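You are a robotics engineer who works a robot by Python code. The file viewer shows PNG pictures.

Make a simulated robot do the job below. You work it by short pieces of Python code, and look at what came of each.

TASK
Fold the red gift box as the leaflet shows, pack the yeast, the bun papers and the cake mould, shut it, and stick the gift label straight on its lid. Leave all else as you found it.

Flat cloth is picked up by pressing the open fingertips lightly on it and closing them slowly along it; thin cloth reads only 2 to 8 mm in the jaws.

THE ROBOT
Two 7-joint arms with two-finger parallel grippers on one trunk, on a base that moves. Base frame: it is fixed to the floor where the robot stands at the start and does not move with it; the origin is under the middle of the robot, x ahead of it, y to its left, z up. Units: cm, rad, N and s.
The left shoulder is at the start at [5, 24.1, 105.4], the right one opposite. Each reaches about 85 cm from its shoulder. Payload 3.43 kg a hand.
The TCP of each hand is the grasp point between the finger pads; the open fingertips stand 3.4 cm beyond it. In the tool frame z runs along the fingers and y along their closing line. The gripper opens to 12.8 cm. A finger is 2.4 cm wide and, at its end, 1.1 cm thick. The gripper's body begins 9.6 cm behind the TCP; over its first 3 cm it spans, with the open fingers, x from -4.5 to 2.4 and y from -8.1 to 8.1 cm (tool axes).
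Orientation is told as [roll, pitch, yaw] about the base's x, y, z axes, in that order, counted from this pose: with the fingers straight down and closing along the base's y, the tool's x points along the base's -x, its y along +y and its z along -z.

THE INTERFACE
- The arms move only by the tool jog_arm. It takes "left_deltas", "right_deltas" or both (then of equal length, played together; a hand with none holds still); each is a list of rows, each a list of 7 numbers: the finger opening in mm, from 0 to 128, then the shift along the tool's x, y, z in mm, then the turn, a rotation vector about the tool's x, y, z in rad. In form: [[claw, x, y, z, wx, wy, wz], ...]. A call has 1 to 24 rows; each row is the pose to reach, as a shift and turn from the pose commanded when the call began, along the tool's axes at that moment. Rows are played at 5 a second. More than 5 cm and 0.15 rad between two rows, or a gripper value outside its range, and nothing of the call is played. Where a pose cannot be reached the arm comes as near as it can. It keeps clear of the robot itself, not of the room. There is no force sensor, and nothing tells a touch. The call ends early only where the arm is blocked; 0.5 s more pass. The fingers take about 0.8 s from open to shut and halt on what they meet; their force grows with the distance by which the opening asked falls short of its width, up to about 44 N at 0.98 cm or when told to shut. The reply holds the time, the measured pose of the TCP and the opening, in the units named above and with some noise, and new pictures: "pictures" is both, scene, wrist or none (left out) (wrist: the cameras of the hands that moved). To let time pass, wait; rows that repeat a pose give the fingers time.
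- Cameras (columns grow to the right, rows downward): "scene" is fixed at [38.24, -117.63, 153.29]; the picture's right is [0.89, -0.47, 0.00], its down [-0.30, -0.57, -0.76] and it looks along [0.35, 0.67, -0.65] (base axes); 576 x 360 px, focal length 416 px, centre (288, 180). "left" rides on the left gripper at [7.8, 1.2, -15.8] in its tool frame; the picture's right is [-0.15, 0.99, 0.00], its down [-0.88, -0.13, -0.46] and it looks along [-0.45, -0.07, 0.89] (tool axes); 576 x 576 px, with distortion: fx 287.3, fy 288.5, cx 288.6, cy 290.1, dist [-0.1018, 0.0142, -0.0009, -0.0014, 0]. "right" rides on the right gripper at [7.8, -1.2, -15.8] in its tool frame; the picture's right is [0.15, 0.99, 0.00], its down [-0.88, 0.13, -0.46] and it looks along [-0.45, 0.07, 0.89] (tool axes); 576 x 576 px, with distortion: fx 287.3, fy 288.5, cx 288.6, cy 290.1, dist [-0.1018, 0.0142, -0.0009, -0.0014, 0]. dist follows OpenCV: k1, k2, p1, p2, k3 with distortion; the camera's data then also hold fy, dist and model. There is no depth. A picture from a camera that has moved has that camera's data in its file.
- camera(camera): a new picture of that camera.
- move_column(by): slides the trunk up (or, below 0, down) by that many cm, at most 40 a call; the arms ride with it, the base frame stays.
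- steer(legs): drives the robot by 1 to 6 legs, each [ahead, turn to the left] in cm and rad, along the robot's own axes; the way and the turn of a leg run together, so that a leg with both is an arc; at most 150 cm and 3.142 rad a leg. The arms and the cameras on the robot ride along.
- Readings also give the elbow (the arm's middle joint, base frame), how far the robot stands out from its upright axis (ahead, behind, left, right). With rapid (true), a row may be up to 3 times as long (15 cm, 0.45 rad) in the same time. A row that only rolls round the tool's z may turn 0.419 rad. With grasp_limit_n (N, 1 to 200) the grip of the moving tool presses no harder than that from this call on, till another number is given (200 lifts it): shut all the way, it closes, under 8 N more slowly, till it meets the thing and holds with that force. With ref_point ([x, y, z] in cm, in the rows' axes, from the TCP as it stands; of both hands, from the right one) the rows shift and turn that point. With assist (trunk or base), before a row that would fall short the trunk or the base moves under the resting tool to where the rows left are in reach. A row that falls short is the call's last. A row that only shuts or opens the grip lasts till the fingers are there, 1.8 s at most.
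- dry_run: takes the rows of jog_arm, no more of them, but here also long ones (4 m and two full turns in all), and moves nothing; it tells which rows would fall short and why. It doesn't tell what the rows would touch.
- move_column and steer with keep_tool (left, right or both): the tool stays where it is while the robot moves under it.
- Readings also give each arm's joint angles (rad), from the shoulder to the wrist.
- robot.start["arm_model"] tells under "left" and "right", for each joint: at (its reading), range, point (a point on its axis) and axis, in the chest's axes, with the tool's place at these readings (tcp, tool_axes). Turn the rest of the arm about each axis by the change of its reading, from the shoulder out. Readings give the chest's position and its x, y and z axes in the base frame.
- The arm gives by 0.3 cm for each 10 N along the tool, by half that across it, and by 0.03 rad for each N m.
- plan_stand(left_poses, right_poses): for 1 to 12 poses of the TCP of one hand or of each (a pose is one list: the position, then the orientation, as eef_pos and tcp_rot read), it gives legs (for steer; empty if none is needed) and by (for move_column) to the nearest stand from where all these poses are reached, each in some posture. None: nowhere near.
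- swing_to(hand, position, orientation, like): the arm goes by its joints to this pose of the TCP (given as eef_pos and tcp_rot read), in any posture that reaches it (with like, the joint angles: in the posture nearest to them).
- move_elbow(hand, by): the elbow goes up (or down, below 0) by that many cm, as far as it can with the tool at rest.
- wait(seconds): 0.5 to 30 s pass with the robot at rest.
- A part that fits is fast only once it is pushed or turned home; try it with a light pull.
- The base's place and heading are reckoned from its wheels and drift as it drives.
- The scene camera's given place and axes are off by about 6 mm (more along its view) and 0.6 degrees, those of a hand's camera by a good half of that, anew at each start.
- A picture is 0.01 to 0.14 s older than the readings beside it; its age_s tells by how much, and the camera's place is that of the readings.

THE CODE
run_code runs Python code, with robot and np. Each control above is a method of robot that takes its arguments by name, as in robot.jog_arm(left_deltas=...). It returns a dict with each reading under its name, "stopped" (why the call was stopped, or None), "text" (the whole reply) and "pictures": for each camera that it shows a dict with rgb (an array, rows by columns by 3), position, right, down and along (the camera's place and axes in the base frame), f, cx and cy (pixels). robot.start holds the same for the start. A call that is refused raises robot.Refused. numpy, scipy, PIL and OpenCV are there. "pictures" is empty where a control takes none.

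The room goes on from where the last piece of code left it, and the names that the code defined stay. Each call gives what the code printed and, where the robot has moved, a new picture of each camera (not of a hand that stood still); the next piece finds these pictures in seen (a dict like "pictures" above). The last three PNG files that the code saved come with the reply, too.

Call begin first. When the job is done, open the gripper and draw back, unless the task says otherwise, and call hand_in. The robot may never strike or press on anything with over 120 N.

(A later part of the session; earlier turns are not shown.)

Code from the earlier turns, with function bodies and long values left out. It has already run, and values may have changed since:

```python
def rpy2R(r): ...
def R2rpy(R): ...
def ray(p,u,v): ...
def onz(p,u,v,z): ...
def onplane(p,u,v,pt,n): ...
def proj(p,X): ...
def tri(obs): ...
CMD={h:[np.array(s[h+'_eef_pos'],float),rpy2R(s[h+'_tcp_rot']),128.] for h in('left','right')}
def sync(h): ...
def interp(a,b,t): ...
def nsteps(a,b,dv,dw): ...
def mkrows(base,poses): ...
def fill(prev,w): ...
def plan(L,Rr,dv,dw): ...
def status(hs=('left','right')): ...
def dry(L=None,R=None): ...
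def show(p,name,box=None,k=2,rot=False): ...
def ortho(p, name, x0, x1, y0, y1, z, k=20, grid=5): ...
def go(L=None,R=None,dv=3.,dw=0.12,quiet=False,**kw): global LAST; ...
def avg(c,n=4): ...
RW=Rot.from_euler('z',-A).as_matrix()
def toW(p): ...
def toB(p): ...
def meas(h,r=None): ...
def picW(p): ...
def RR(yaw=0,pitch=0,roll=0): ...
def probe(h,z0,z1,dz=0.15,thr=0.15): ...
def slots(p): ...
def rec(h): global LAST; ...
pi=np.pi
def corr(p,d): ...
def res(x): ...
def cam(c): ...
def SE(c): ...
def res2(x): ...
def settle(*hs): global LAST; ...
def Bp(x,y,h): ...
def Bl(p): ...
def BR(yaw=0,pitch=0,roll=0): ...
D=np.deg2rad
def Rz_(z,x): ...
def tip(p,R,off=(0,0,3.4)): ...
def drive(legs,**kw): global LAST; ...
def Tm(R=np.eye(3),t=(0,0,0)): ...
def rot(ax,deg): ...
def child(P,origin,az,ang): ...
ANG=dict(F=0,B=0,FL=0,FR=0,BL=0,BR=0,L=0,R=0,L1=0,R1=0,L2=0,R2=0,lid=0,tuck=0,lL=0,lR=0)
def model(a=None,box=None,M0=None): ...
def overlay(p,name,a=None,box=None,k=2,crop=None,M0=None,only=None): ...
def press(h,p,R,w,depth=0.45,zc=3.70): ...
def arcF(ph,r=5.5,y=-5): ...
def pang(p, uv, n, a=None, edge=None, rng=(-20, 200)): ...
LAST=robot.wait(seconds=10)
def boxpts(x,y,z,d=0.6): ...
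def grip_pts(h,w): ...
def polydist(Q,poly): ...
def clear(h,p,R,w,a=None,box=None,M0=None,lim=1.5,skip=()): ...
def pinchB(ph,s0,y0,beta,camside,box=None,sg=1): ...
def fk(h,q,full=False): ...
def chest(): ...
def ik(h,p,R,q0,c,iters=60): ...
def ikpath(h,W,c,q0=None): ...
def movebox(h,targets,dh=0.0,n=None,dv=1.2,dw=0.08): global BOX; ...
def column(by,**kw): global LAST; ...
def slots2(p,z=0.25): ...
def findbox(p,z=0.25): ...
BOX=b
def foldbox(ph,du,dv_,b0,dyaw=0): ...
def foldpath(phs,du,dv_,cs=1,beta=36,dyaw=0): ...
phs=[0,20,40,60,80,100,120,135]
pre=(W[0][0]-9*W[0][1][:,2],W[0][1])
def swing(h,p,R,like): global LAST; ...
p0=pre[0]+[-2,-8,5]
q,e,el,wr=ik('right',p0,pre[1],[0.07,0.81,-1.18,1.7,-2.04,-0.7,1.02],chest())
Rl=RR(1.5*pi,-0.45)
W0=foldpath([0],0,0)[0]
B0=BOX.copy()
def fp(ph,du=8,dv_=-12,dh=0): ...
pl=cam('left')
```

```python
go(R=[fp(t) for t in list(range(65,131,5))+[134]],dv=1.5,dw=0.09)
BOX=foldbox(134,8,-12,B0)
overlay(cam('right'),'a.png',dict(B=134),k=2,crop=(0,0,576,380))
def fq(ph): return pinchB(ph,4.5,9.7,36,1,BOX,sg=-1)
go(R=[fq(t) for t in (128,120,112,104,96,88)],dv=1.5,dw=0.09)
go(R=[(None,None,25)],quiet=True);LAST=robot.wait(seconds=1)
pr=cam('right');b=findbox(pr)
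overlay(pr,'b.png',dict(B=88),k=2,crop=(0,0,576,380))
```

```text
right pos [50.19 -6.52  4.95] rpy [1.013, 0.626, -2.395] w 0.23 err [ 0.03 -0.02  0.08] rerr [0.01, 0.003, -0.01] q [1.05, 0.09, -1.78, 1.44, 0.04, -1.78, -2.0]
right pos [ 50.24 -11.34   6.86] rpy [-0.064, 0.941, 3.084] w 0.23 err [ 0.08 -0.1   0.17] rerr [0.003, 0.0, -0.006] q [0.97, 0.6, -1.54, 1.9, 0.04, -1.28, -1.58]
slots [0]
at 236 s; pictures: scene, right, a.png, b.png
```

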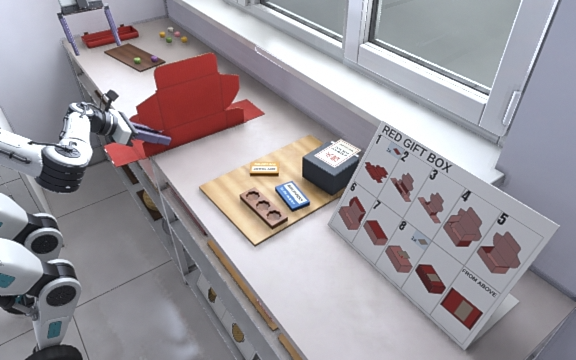

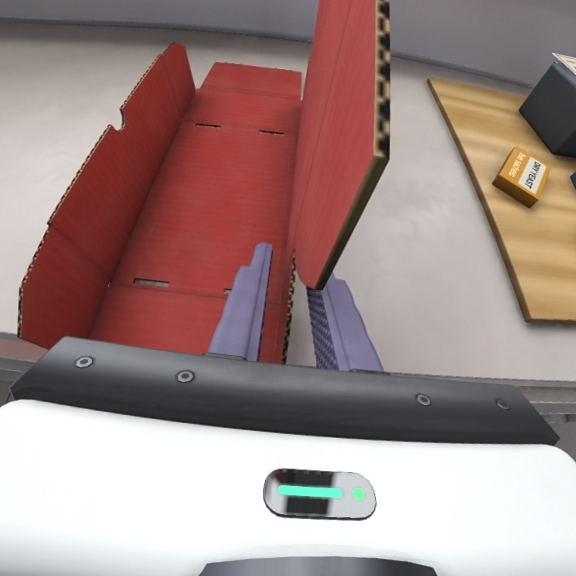

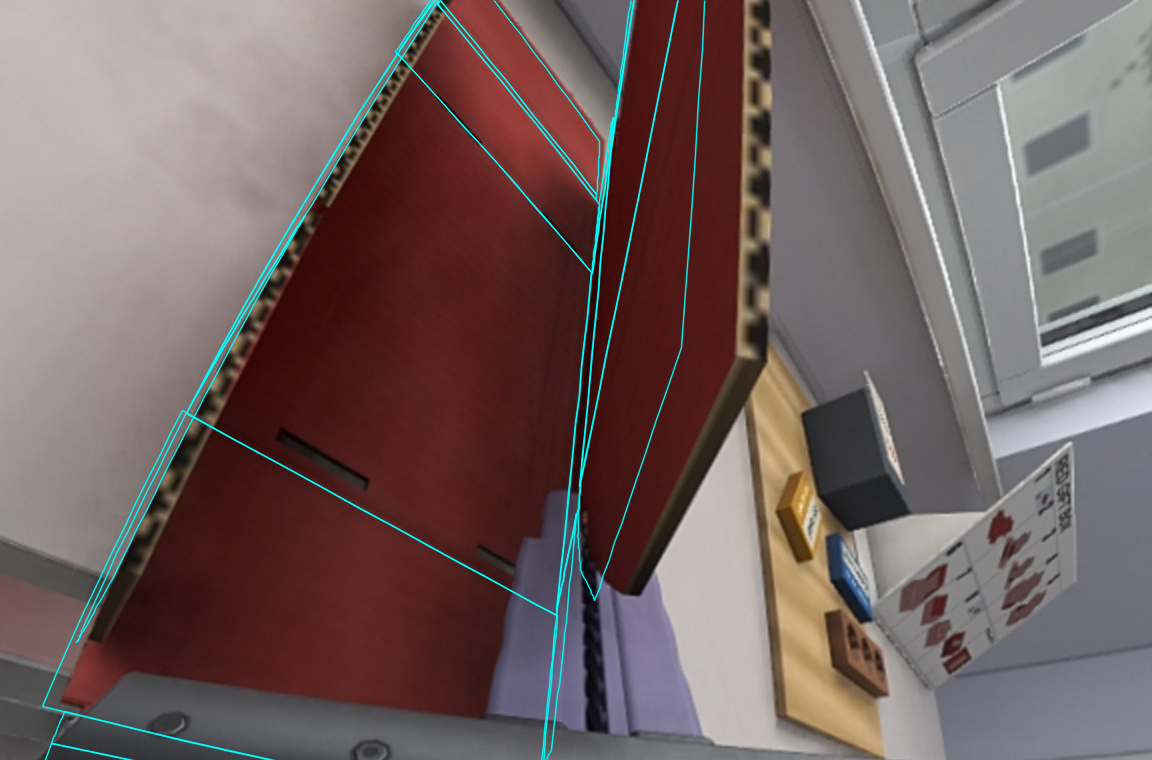

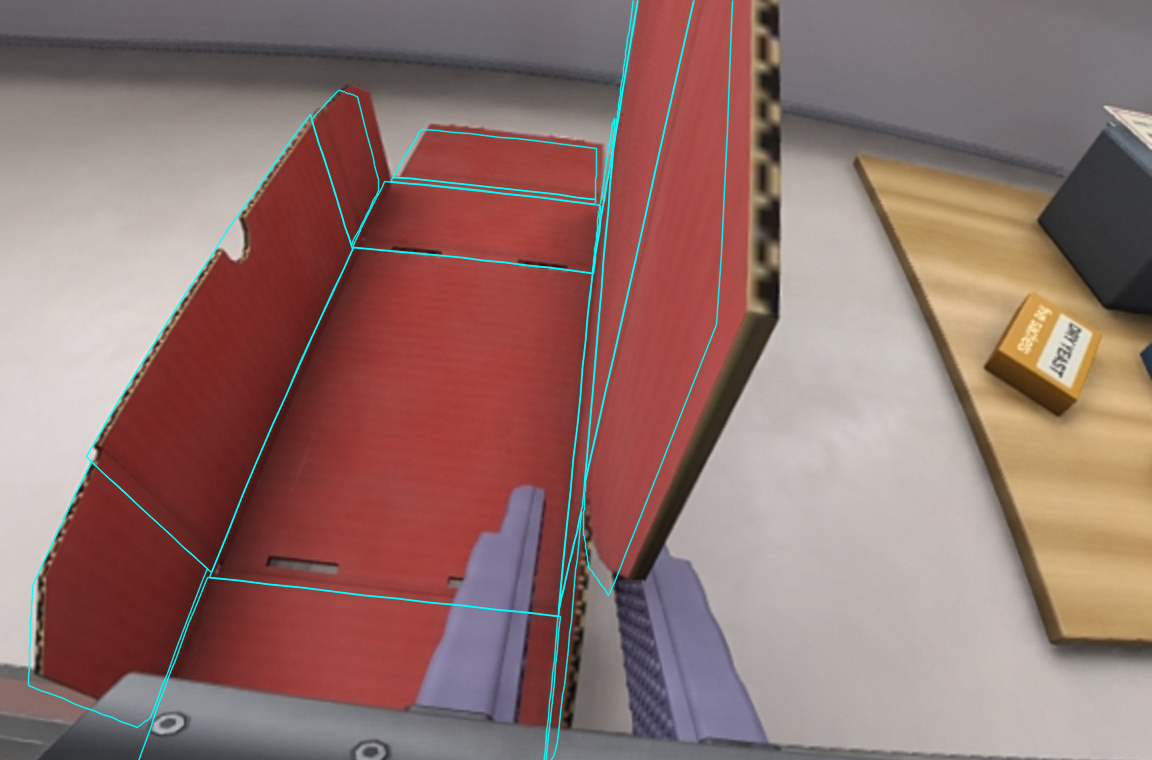

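```python
ANG['B']=87
p,R=CMD['right'][0].copy(),CMD['right'][1].copy()
go(R=[(p-13*R[:,2],)],dv=1.5,quiet=True)
go(R=[([34,-30,16],)],quiet=True)
q,e,el,wr=ik('right',np.array([36,-32,18.]),RR(-pi/2),[1.94,0.71,-1.85,1.82,-1.31,1.47,-0.5],chest());print(q,e)
swing('right',np.array([36,-32,18.]),RR(-pi/2),q)
go(L=[([44,24,28],RR(pi),30)],quiet=True)
drive([[8,0]]);column(-7)
go(L=[([60,8,20],RR(pi),30)]);settle('left')
pl=cam('left');b=findbox(pl)
if b is not None: BOX=b
overlay(pl,'a.png',k=2,crop=(0,0,576,380))
```

```text
NOTE ['right hand out of reach, approached as far as the arm can: row 3 (row 3: joint 4 at its end (1 is at the shoulder); short by 2.0 cm and 0.0 rad)']
STOPPED None
right pos [ 37.92 -17.7   14.96] rpy [-0.066, 0.942, 3.082] w 2.52 err [ 3.92 12.3  -1.04] rerr [0.004, -0.001, -0.006] q [0.95, 0.94, -1.52, 2.51, 0.04, -1.55, -1.57]
Traceback (most recent call last):
  File "code53", line 5, in <module>
    go(R=[([34,-30,16],)],quiet=True)
    ~~^^^^^^^^^^^^^^^^^^^^^^^^^^^^^^^
  File "code6", line 14, in go
    raise RuntimeError('stopped')
RuntimeError: stopped
at 240 s; pictures: scene, right
```

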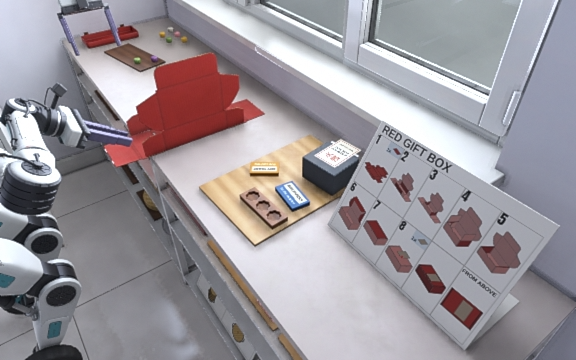

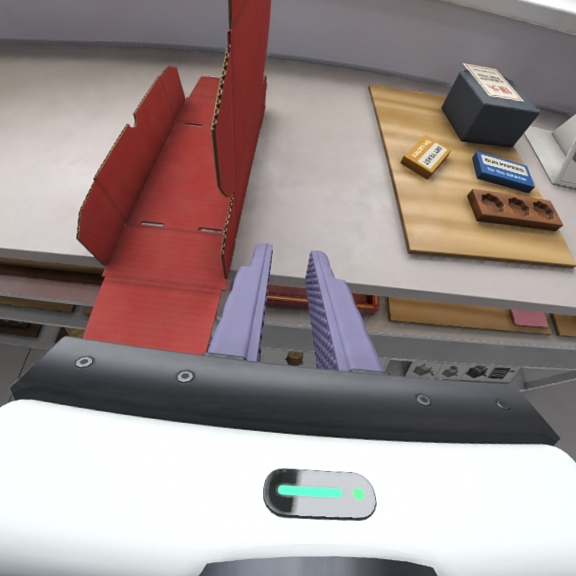

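```python
go(R=[([46,-36,22],)])
def swingcheck(h,q1):
    q0=np.array(LAST[h+'_joint angles'])
    for t in np.linspace(0,1,7):
        P,R=fk(h,q0+(q1-q0)*t);print((P+chest()).round(0),R[:,2].round(1),clear(h,P+chest(),R,CMD[h][2],lim=6))
q,e,el,wr=ik('right',np.array([38,-40,20.]),RR(-pi/2),[1.94,0.71,-1.85,1.82,-1.31,1.47,-0.5],chest());print(q,e)
swingcheck('right',q)
```

```text
NOTE ['right hand out of reach, approached as far as the arm can: row 1 (row 1: joint 4 at its end (1 is at the shoulder); short by 0.9 cm and 0.0 rad)']
STOPPED None
right pos [ 38.59 -19.15  15.39] rpy [-0.062, 0.942, 3.083] w 2.52 err [-7.41 16.85 -6.61] rerr [-0.002, 0.0, -0.002] q [0.97, 1.0, -1.5, 2.51, 0.09, -1.48, -1.58]
Traceback (most recent call last):
  File "code54", line 2, in <module>
    go(R=[([46,-36,22],)])
    ~~^^^^^^^^^^^^^^^^^^^^
  File "code6", line 14, in go
    raise RuntimeError('stopped')
RuntimeError: stopped
at 240 s; pictures: scene, right
```

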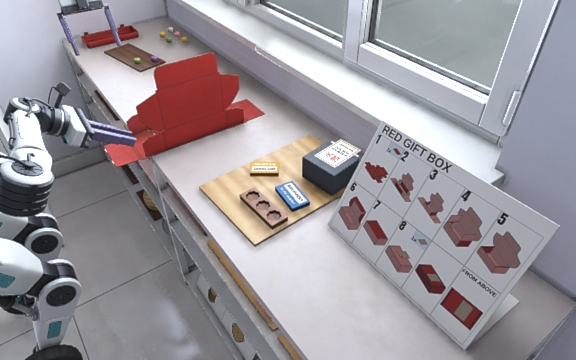

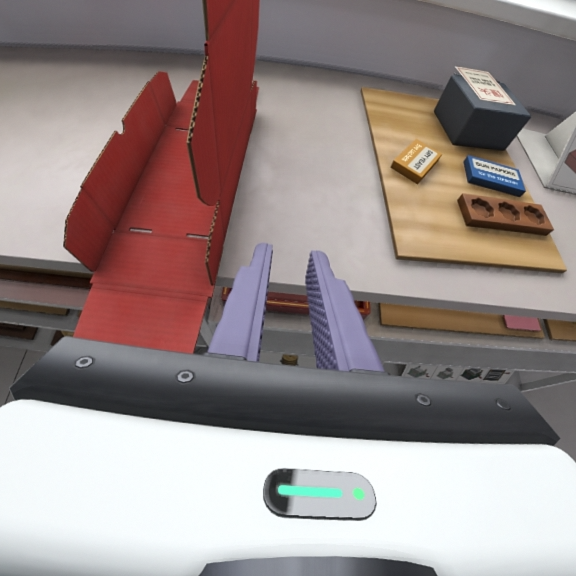

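```python
go(R=[([42,-24,12],),([48,-38,17],)])
def swingcheck(h,q1):
    q0=np.array(LAST[h+'_joint angles'])
    for t in np.linspace(0,1,7):
        P,R=fk(h,q0+(q1-q0)*t);print((P+chest()).round(0),R[:,2].round(1),clear(h,P+chest(),R,CMD[h][2],lim=6))
q,e,el,wr=ik('right',np.array([38,-40,20.]),RR(-pi/2),[1.94,0.71,-1.85,1.82,-1.31,1.47,-0.5],chest());print(q,e)
swingcheck('right',q)
```

```text
right pos [ 48.3  -37.78  16.76] rpy [-0.068, 0.939, 3.082] w 2.52 err [ 0.3   0.22 -0.24] rerr [0.004, 0.003, 0.004] q [1.08, 1.46, -1.41, 2.11, 0.49, -0.7, -1.94]
[ 1.71  1.29 -1.64  1.82 -1.52  1.62 -1.04] 9.275700659639847e-15
[ 49. -38.  17.] [ 0.8  0.  -0.6] {}
[ 53. -31.  26.] [ 0.9  0.3 -0.3] {}
[ 51. -24.  30.] [ 0.8  0.6 -0.2] {}
[ 46. -20.  30.] [ 0.5  0.8 -0.3] {}
[ 42. -21.  25.] [ 0.3  0.8 -0.6] {}
[ 39. -29.  20.] [ 0.1  0.5 -0.9] {}
[ 38. -40.  20.] [-0.  0. -1.] {}
at 242 s; pictures: scene, right
```

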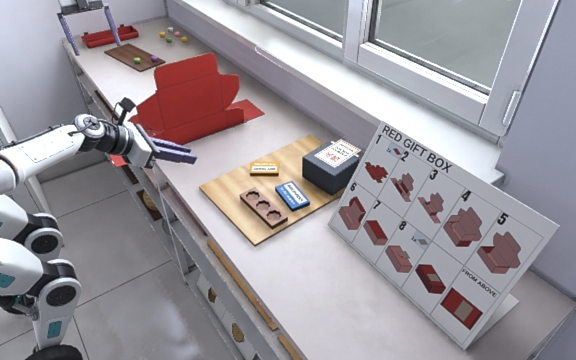

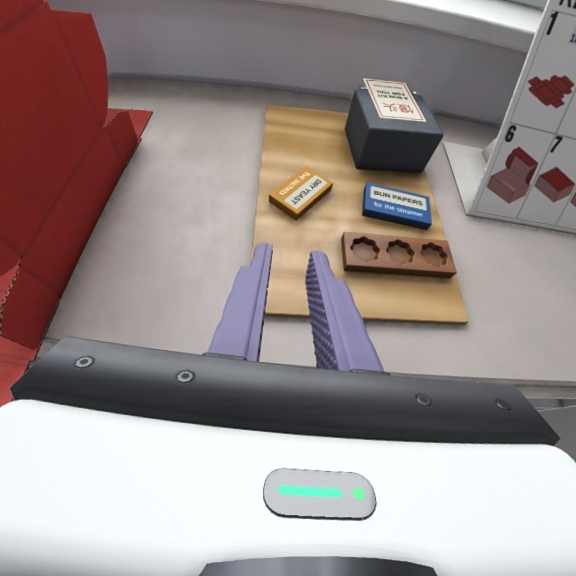

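```python
p1=np.array([34,-48,20.])
q,e,el,wr=ik('right',p1,RR(-pi/2),q,chest());print(q,e)
swing('right',p1,RR(-pi/2),q)
go(L=[([44,24,28],RR(pi),30)],quiet=True)
drive([[8,0]]);column(-7)
go(L=[([60,10,20],RR(pi),30)]);settle('left')
pl=cam('left');b=findbox(pl)
if b is not None: BOX=b
overlay(pl,'a.png',k=2,crop=(0,0,576,380))
```

```text
[ 1.54  1.5  -1.44  1.8  -1.55  1.66 -1.27] 1.536182608319089e-14
right pos [ 34.02 -47.94  19.92] rpy [-0.001, 0.002, -1.568] w 2.52 err [0. 0. 0.] rerr [0.0, 0.0, 0.0] q [1.52, 1.48, -1.42, 1.78, -1.55, 1.67, -1.28]
None [3.52, 0.46, 0.122] [3.55 0.02]
None [ 3.45 -0.07 33.52] [-24.6, 15.5]
left pos [59.89  9.88 19.83] rpy [0.0, -0.001, -3.141] w 2.99 err [-0.11 -0.12 -0.17] rerr [-0.0, 0.001, 0.001] q [1.93, 0.25, -1.9, 1.09, -1.16, 1.54, 0.78]
slots [0, 1, 2, 3] [62.934, -3.967, -1.574]
at 256 s; pictures: scene, right, left, a.png
```

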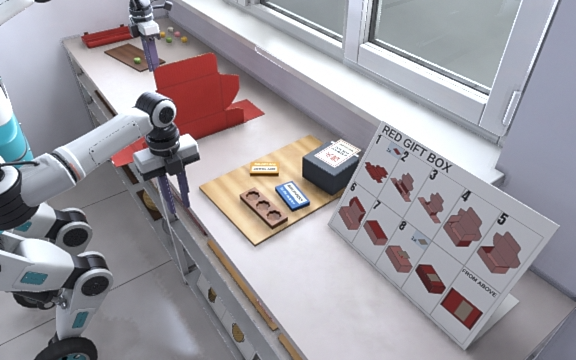

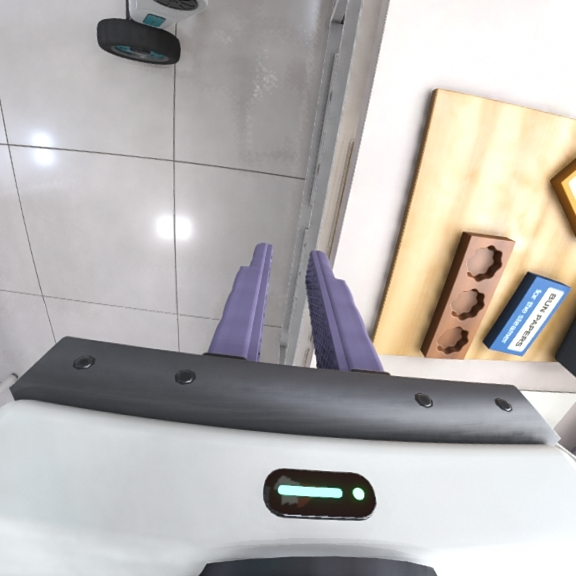

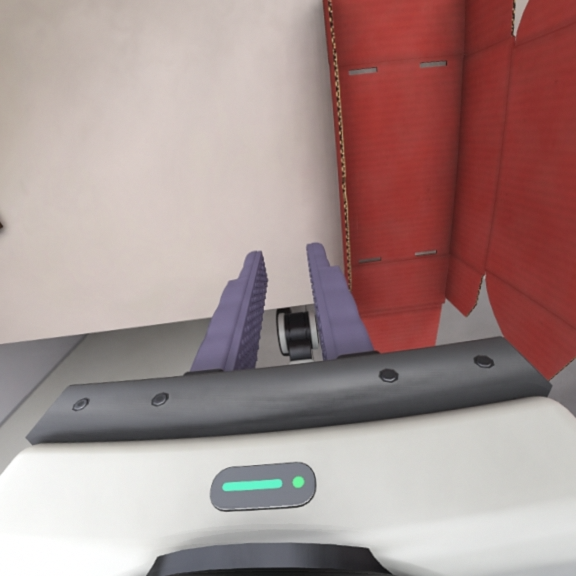

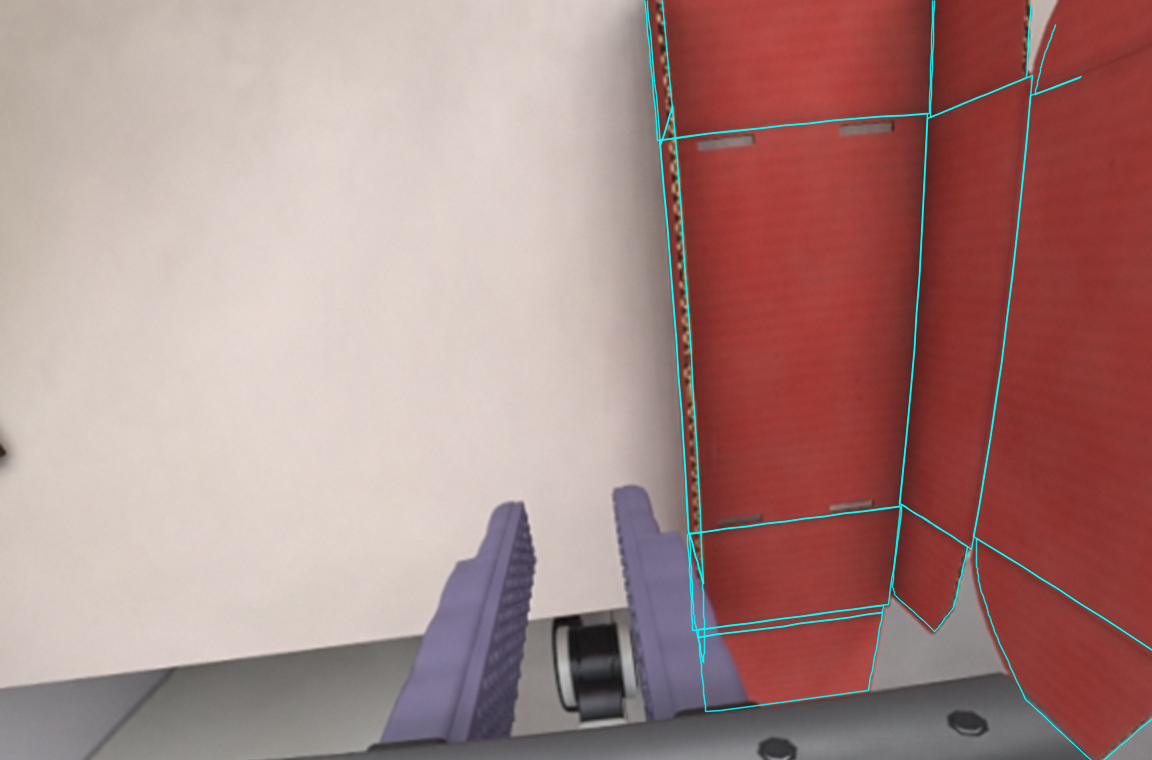

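```python
go(L=[([56,12,20],RR(pi/2)),(Bp(-7.4,-2.8,14),BR(pi/2),30)],quiet=True);settle('left')
go(L=[(Bp(-7.35,-2.8,6.5),BR(pi/2),30)],dv=1.5)
go(L=[(None,None,0)],grasp_limit_n=25,quiet=True)
movebox('left',[[58,2,-pi/2],[56,2,0],[50.7,2,0]],dh=0.1)
go(L=[(None,None,30),(CMD['left'][0]+[0,0,8],)],quiet=True,grasp_limit_n=200)
go(L=[(Bp(-1,5,14),RR(0.0),110)]);settle('left')
pl=cam('left');b=findbox(pl)
if b is not None: BOX=b
overlay(pl,'a.png',k=2,crop=(0,0,576,380))
```

```text
left pos [60.31  3.36  6.52] rpy [0.002, -0.006, -0.007] w 2.99 err [ 0.15 -0.04  0.02] rerr [0.002, -0.006, -0.003] q [1.59, 0.1, -1.75, 0.98, -1.46, 1.44, -2.27]
left pos [43.4  -0.89  6.45] rpy [-0.006, -0.007, 1.567] w 0.26 err [ 0.05 -0.09 -0.05] rerr [0.007, -0.006, -0.004] q [1.7, 0.19, -1.83, 1.71, -1.48, 1.33, -0.08]
left pos [49.58  6.99 13.98] rpy [0.002, -0.007, -0.001] w 10.95 err [-0.12 -0.01 -0.02] rerr [0.002, -0.007, -0.001] q [1.76, 0.41, -1.67, 1.64, -1.41, 1.53, -1.92]
slots [0, 2, 3] [50.509, 1.774, -0.01]
at 280 s; pictures: scene, left, a.png
```

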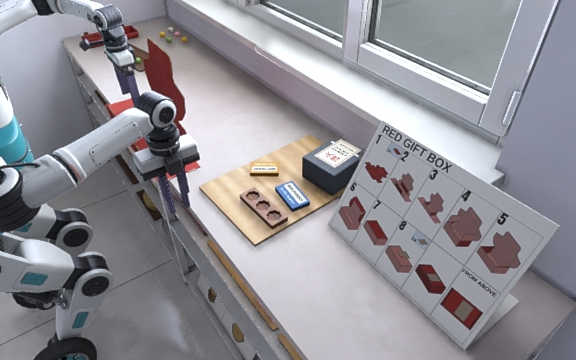

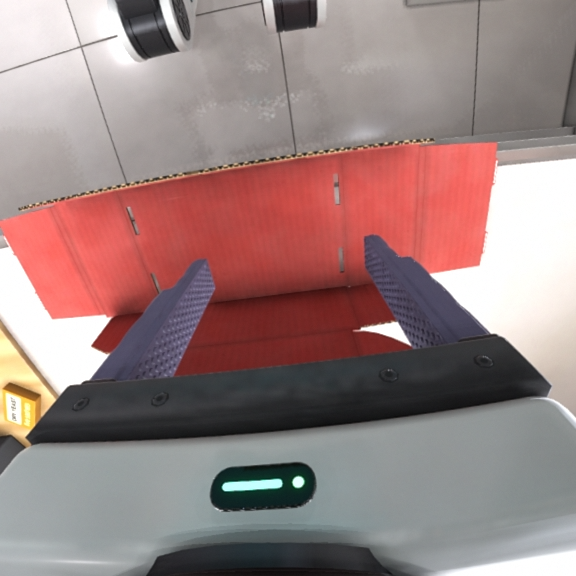

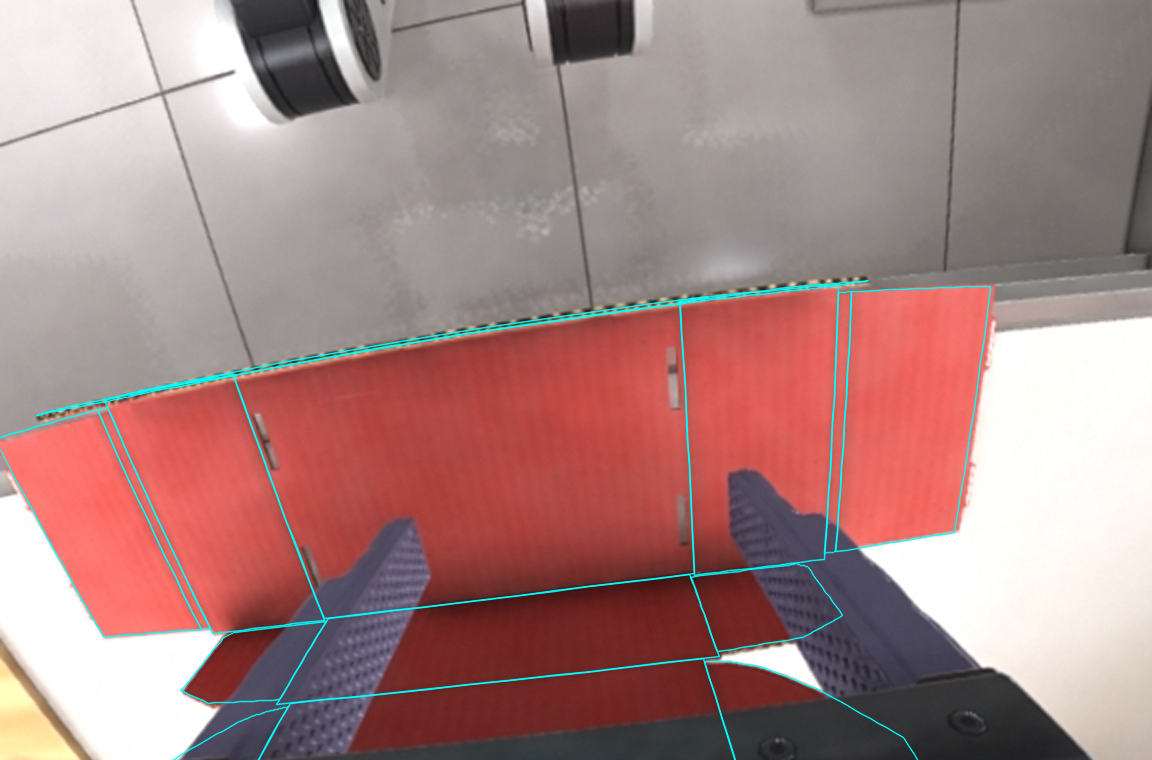

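```python
ANG['F']=85
FP=np.r_[grip_pts('right',0)['f+'],grip_pts('right',0)['f-']]
def earpose(n,th,az,tau=35,r=5.0,h0=2.0,gap=0.0):
    sy=1 if n[1]=='L' else -1;sx=1 if n[0]=='F' else -1   # outward = sy*y ; folding toward sx*x
    Rb=rot('z',np.rad2deg(BOX[2]))
    def hd(a): return Rb@np.array([sx*np.sin(D(a)),sy*np.cos(D(a)),0])
    lean=hd(az);z=-(np.sin(D(tau))*lean+np.cos(D(tau))*np.array([0,0,1.]));R=Rz_(z,-lean)
    T=model({n:th})[0][n];nrm=-T[:3,2];rad=T[:3,0];up=np.cross(nrm,rad);up*=np.sign(up[2])
    C=T[:3,3]+r*rad+h0*up
    P=(FP-[0,0,3.4])@R.T;m=(P@up<5.2)&(P@rad<6.7-r);d=-(P[m]@nrm).min()
    return tip(C+nrm*(d+0.15+gap),R),R
def earpath(n,ths,a0=-15,a1=45,tau=38):
    return [earpose(n,t,a0+(a1-a0)*np.clip(t/135,0,1),tau) for t in ths]
ths=[-15,0,20,45,70,90,110,135]
for n,a0,a1 in(('BR',-15,45),('FR',-10,10)):
    W=earpath(n,ths,a0,a1)
    for t,(p,R) in zip(ths,W): print(n,t,Bl(p).round(1),{k:v for k,v in clear('right',p,R,0,{n:max(t,0)},lim=2.5).items()})
    dry(R=[([46,-34,20],RR(-pi/2)),(W[0][0]+[0,-4,10],W[0][1])]+W)
print(clear('left',Bp(0.5,4,3.7),BR(0),110,lim=3))
```

```text
BR -15 [ 11.2 -17.3   4.7] {'f+:table': 1.3, 'f-:table': 1.3, 'f-:BR': 1.6}
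BR 0 [  9.6 -18.    4.8] {'f+:table': 1.4, 'f+:BR': 1.3, 'f+:R': 2.2, 'f-:table': 1.4, 'f-:BR': 0.0, 'f-:R': 1.4, 'f-:R1': 2.4}
BR 20 [  7.4 -18.3   4.9] {'f+:table': 1.5, 'f+:BR': 1.0, 'f+:R': 1.1, 'f+:R1': 2.1, 'f-:table': 1.5, 'f-:BR': 0.0, 'f-:R': 1.1, 'f-:R1': 2.0}
BR 45 [  4.8 -17.8   5. ] {'f+:table': 1.6, 'f+:BR': 0.8, 'f+:R': 1.2, 'f-:table': 1.6, 'f-:BR': 0.0, 'f-:R': 1.2}
BR 70 [  2.6 -16.2   5.1] {'f+:table': 1.7, 'f+:BR': 0.6, 'f+:R': 1.3, 'f-:table': 1.7, 'f-:BR': 0.0, 'f-:R': 1.3}
BR 90 [  1.5 -14.4   5.1] {'f+:table': 1.7, 'f+:bot': 2.4, 'f+:BR': 0.5, 'f+:R': 1.4, 'f-:table': 1.7, 'f-:bot': 2.1, 'f-:BR': 0.0, 'f-:R': 1.4}
BR 110 [  1.  -12.3   5.1] {'f+:table': 1.7, 'f+:bot': 1.4, 'f+:BR': 0.3, 'f+:R': 1.4, 'f-:table': 1.7, 'f-:bot': 1.4, 'f-:BR': 0.0, 'f-:R': 1.4}
BR 135 [ 1.6 -9.7  5.1] {'f+:table': 1.7, 'f+:bot': 1.3, 'f+:BR': 0.0, 'f+:R': 2.1, 'f-:table': 1.7, 'f-:bot': 1.3, 'f-:BR': 0.0}
every row is in reach
FR -15 [-11.3 -17.3   4.6] {'f+:FR': 1.6}
FR 0 [ -9.7 -18.1   4.7] {'f+:FR': 0.0, 'f+:R': 1.4, 'f-:FR': 1.6, 'f-:R': 2.4}
FR 20 [ -7.5 -18.3   4.9] {'f+:FR': 0.0, 'f+:R': 1.1, 'f+:R1': 2.0, 'f+:R2': 2.5, 'f-:FR': 1.0, 'f-:R': 1.1, 'f-:R1': 2.1}
FR 45 [ -5.2 -17.8   5.1] {'f+:table': 1.7, 'f+:FR': 0.0, 'f+:R': 1.3, 'f-:table': 2.3, 'f-:FR': 0.7, 'f-:R': 1.3}
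FR 70 [ -3.2 -16.2   5.2] {'f+:table': 1.8, 'f+:FR': 0.0, 'f+:R': 1.5, 'f-:table': 1.8, 'f-:FR': 0.4, 'f-:R': 1.5}
FR 90 [ -2.3 -14.2   5.3] {'f+:table': 1.9, 'f+:bot': 2.3, 'f+:FR': 0.0, 'f+:R': 1.5, 'f-:table': 1.9, 'f-:bot': 2.4, 'f-:FR': 0.1, 'f-:R': 1.5, 'body:lR': 2.1}
FR 110 [ -2.1 -12.6   5.3] {'f+:table': 1.9, 'f+:bot': 1.6, 'f+:FR': 0.3, 'f+:R': 1.6, 'f-:table': 1.9, 'f-:bot': 1.6, 'f-:FR': 0.0, 'f-:R': 1.6, 'body:lR': 1.3}
FR 135 [ -2.5 -10.6   5.3] {'f+:table': 1.9, 'f+:bot': 1.5, 'f+:FR': 0.6, 'f+:R': 2.3, 'f-:table': 1.9, 'f-:bot': 1.5, 'f-:FR': 0.0, 'f-:R': 2.2, 'body:lR': 1.0}
every row is in reach
{'f+:table': 0.3, 'f+:bot': 0.0, 'f+:L': 0.7, 'f-:table': 0.3, 'f-:bot': 0.0, 'body:lid': 2.7}
at 280 s; pictures: scene
```

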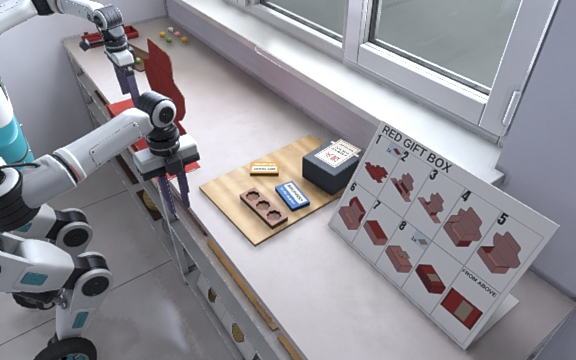

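```python
press('left',Bp(0.5,3.8,0),BR(0),110,depth=0.7)
W=earpath('BR',[-15]+list(range(0,136,9)),-15,45)
p,R=W[0]
go(R=[([48,-34,20],RR(-pi/2),0),(p-10*R[:,2],R)],quiet=True);settle('right')
go(R=[W[0]],dv=2,quiet=True)
go(R=W[1:],dv=1.0,dw=0.1)
p1=cam('right')
go(R=earpath('BR',[120,105,90,75,60],-15,45),dv=1.2)
p2=cam('right');pl=cam('left');b=findbox(pl)
overlay(p1,'a.png',dict(BR=135),k=2,crop=(0,0,576,380));overlay(p2,'b.png',dict(BR=88),k=2,crop=(0,0,576,380))
```

```text
left pos [51.15  5.5   3.76] rpy [0.001, -0.005, -0.013] w 10.93 err [ 0.11 -0.07  0.76] rerr [0.001, -0.005, -0.003] q [1.57, 0.33, -1.76, 1.53, -1.56, 1.38, -1.96]
right pos [51.82 -7.69  5.05] rpy [-0.005, 0.663, -2.365] w 0.03 err [-0.19  0.25 -0.05] rerr [0.003, 0.003, 0.004] q [1.05, 0.8, -1.32, 2.04, -2.23, 1.01, 0.48]
right pos [ 53.62 -15.01   4.91] rpy [0.005, 0.665, -1.78] w 0.03 err [-0.14  0.19 -0.15] rerr [0.001, -0.004, 0.001] q [1.12, 0.91, -1.29, 1.67, -1.4, 1.0, -0.78]
slots [0, 2] [50.604, 1.6, -0.011]
at 294 s; pictures: scene, right, left, a.png, b.png
```

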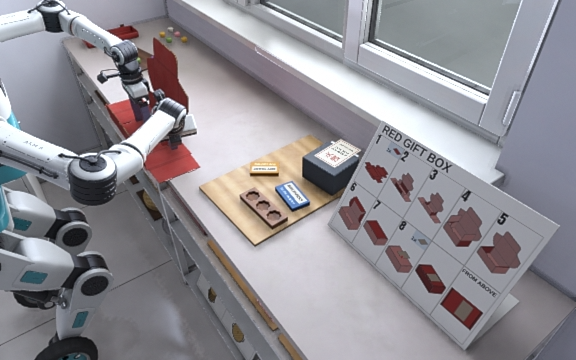

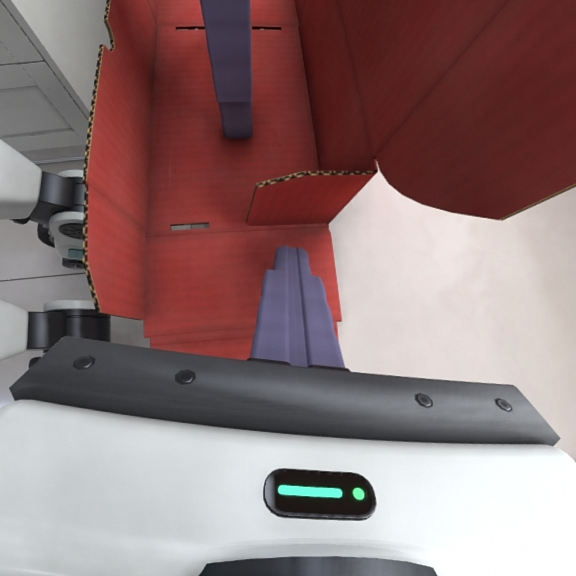

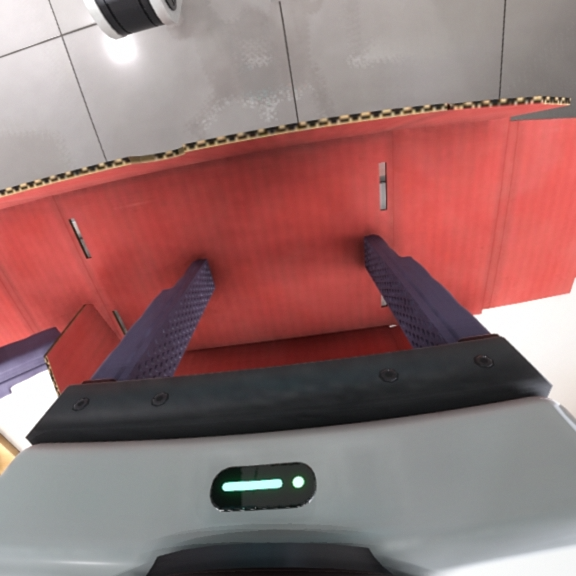

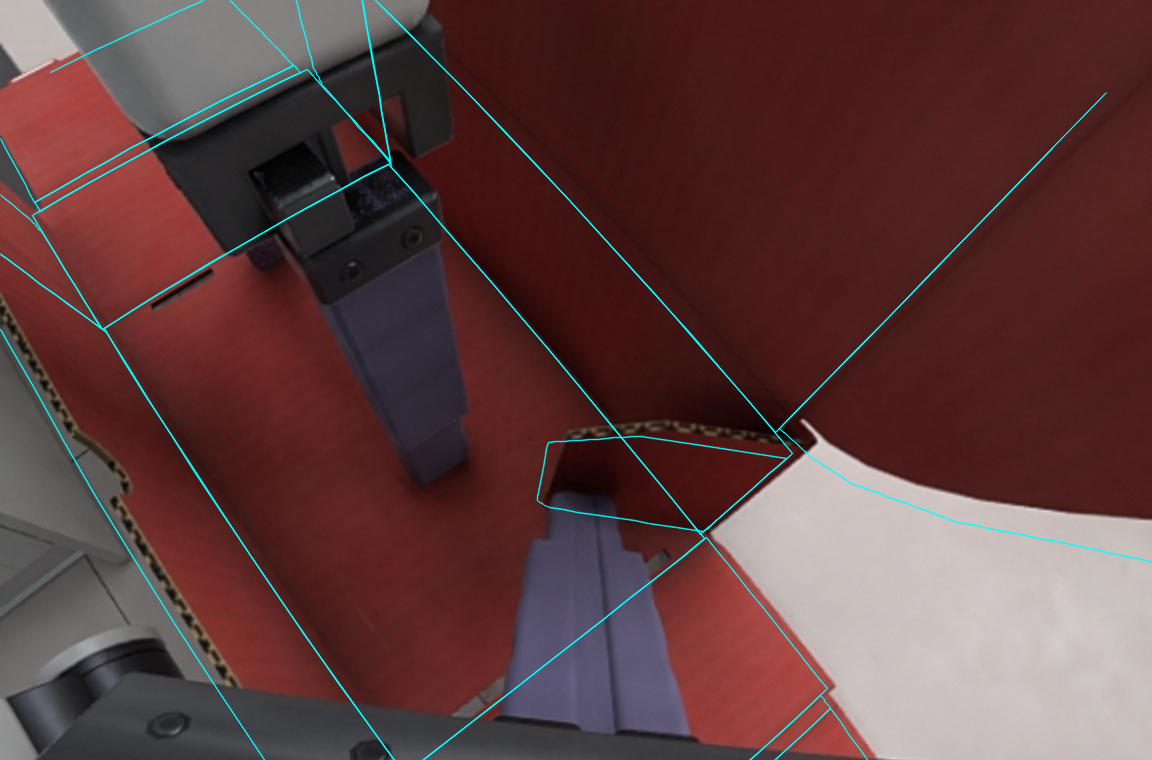

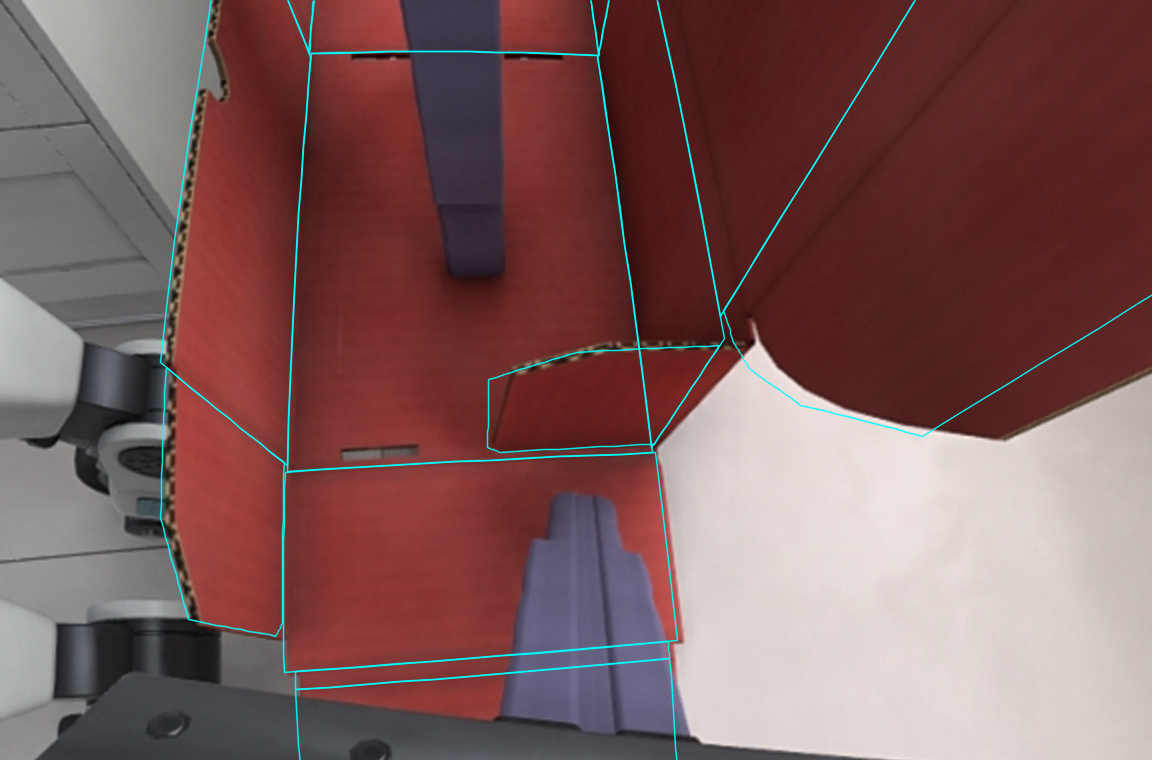

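```python
BOX=np.array([50.58,1.68,-0.011]);ANG['BR']=84;ANG['B']=80
Rw=Rz_([-np.sin(D(55))*np.sin(D(25)),np.sin(D(55))*np.cos(D(25)),-np.cos(D(55))],[0,0,1])
def wallpose(ph,R,y=-8.5,s_=6,n='B'):
    T=model({n:ph})[0][n];nrm=-T[:3,2];C=T[:3,3]+s_*T[:3,0]+(y if n=='B' else -y)*T[:3,1]
    P=(FP-[0,0,3.4])@R.T;d=-(P@nrm).min();return tip(C+nrm*(d+0.15),R),R
for ph in(68,92): print(clear('right',*wallpose(ph,Rw),0,dict(B=max(ph,80)),lim=2.5))
pref=(CMD['right'][0].copy(),CMD['right'][1].copy())
w0=wallpose(66,Rw)
go(R=[(pref[0]+[0,-9,3],),(w0[0]-14*Rw[:,2],Rw),w0],dv=2.5,quiet=True)
go(R=[wallpose(t,Rw) for t in(75,80,85,90,93)],dv=0.5)
p1=cam('right')
go(R=[wallpose(t,Rw) for t in(85,75,66)]+[(w0[0]-14*Rw[:,2],Rw),(pref[0]+[0,-9,3],pref[1]),pref],dv=2)
overlay(p1,'a.png',dict(B=93),k=2,crop=(0,0,576,380));overlay(cam('right'),'b.png',k=2,crop=(0,0,576,380))
```

```text
{'f+:B': 2.5, 'f-:B': 1.5, 'f-:BR': 2.0, 'f-:lid': 1.8, 'f-:lR': 1.7, 'body:lR': 2.3}
{'f+:B': 1.0, 'f+:BR': 2.3, 'f+:lid': 1.2, 'f+:lR': 1.9, 'f-:B': 0.0, 'f-:BR': 1.1, 'f-:lid': 0.3, 'f-:lR': 0.6, 'body:lR': 2.4}
NOTE ['right hand out of reach, approached as far as the arm can: row 9 (row 9: the arm is stretched; short by 0.9 cm and 0.035 rad)']
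STOPPED None
right pos [ 63.24 -20.88  12.29] rpy [-0.031, 0.864, -1.379] w 0.03 err [  0.11 -11.41   5.45] rerr [-0.097, -0.012, -0.22] q [1.42, 0.31, -1.14, 0.18, -1.16, 1.81, -1.86]
Traceback (most recent call last):
  File "code60", line 10, in <module>
    go(R=[(pref[0]+[0,-9,3],),(w0[0]-14*Rw[:,2],Rw),w0],dv=2.5,quiet=True)
    ~~^^^^^^^^^^^^^^^^^^^^^^^^^^^^^^^^^^^^^^^^^^^^^^^^^^^^^^^^^^^^^^^^^^^^
  File "code6", line 14, in go
    raise RuntimeError('stopped')
RuntimeError: stopped
at 297 s; pictures: scene, right
```

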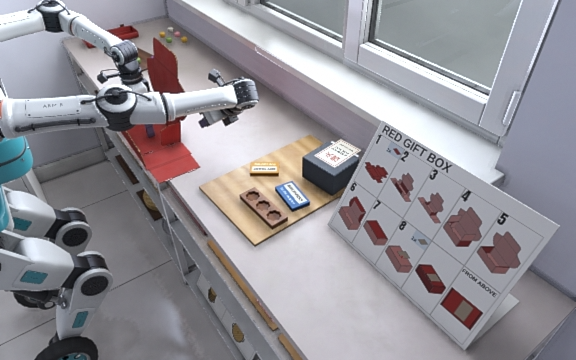

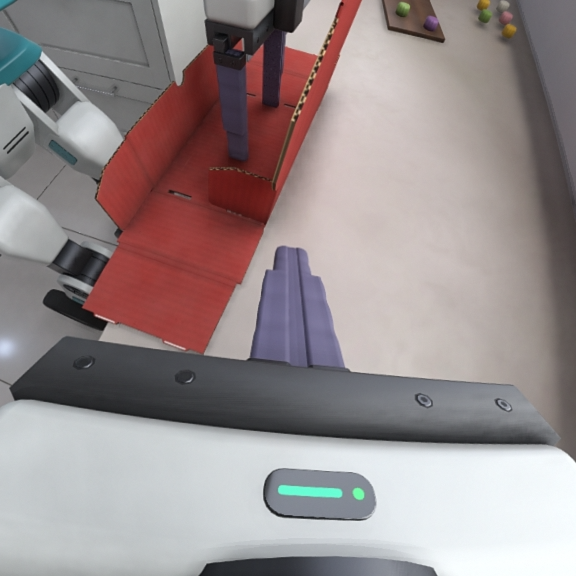

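```python
Rw=Rz_([-np.sin(D(68))*np.sin(D(10)),np.sin(D(68))*np.cos(D(10)),-np.cos(D(68))],[0,0,1])
for ph in(68,92): print(clear('right',*wallpose(ph,Rw,-9.5),0,dict(B=max(ph,80)),lim=2.5))
w0=wallpose(68,Rw,-9.5)
W=[([58,-22,12],),(w0[0]-9*Rw[:,2],Rw),w0]
r=dry(R=W)
assert 'every row' in r['text']
go(R=W,dv=2.5,quiet=True)
go(R=[wallpose(t,Rw,-9.5) for t in(75,80,85,90,93)],dv=0.5)
p1=cam('right')
go(R=[wallpose(t,Rw,-9.5) for t in(85,75,68)]+[(w0[0]-9*Rw[:,2],Rw),(pref[0]+[0,-9,3],pref[1]),pref],dv=2)
overlay(p1,'a.png',dict(B=93),k=2,crop=(0,0,576,380));overlay(cam('right'),'b.png',k=2,crop=(0,0,576,380))
```

```text
{'f-:B': 1.8, 'f-:BR': 2.0, 'f-:lid': 2.1, 'f-:lR': 1.8}
{'f+:B': 1.1, 'f+:BR': 1.5, 'f+:lid': 1.2, 'f+:lR': 1.4, 'f-:B': 0.0, 'f-:BR': 0.4, 'f-:lid': 0.2, 'f-:lR': 0.1}
right hand would fall short: row 2, 3 (row 2: the arm is stretched; short by 2.4 cm and 0.105 rad; the last pose is in reach with the trunk moved by -5.0 cm; with assist the robot looks for a place from which the rows are in reach)
Traceback (most recent call last):
  File "code61", line 7, in <module>
    assert 'every row' in r['text']
           ^^^^^^^^^^^^^^^^^^^^^^^^
AssertionError
at 297 s; pictures: scene
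```

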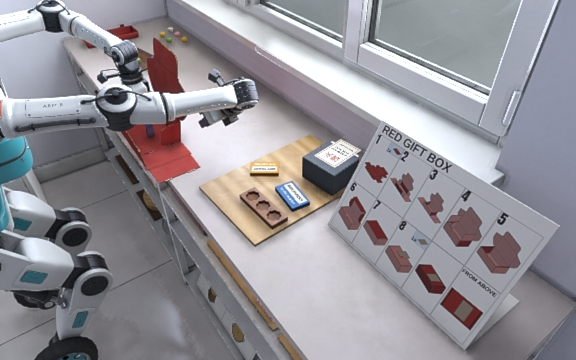

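```python
go(L=[(Bp(-1,4,14),),(Bp(-8,5,20),)],R=[([54,-26,18],)],quiet=True)
drive([[5,0]]);column(-4)
go(L=[(Bp(-1,4.5,14),BR(0),110)],quiet=True);settle('left')
pl=cam('left');b=findbox(pl)
if b is not None: BOX=b
press('left',Bp(0.5,3.8,0),BR(0),110,depth=0.7)
w0=wallpose(68,Rw,-9.5)
W=[([58,-22,12],),(w0[0]-9*Rw[:,2],Rw),w0]
r=dry(R=W)
assert 'every row' in r['text']
go(R=W,dv=2.5,quiet=True)
go(R=[wallpose(t,Rw,-9.5) for t in(75,80,85,90,93)],dv=0.5)
p1=cam('right')
go(R=[wallpose(t,Rw,-9.5) for t in(85,75,68)]+[(w0[0]-9*Rw[:,2],Rw),(pref[0]+[0,-9,3],pref[1]),pref],dv=2)
overlay(p1,'a.png',dict(B=93),k=2,crop=(0,0,576,380));overlay(cam('right'),'b.png',k=2,crop=(0,0,576,380))
```

```text
None [8.26, 0.76, 0.127] [ 8.29 -0.28]
None [ 8.24 -0.02 30.26] [-21.2, 18.9]
slots [0, 2, 3] [50.529, 1.794, -0.01]
left pos [51.15  5.59  3.77] rpy [-0.001, -0.005, -0.003] w 10.97 err [ 0.08 -0.    0.77] rerr [-0.001, -0.005, 0.007] q [1.61, 0.4, -1.72, 1.75, -1.56, 1.44, -1.79]
every row is in reach
right pos [ 59.09 -10.91   7.57] rpy [-0.003, 1.186, -1.402] w 0.03 err [-0.1  -0.02  0.04] rerr [-0.001, 0.001, -0.003] q [1.01, 0.69, -1.04, 1.22, -0.84, 1.34, -1.49]
right pos [ 53.63 -15.17   5.18] rpy [0.006, 0.665, -1.778] w 0.03 err [-0.13  0.03  0.12] rerr [0.001, -0.005, 0.002] q [1.12, 1.05, -1.23, 1.92, -1.42, 1.03, -0.64]
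at 316 s; pictures: scene, right, a.png, b.png
```

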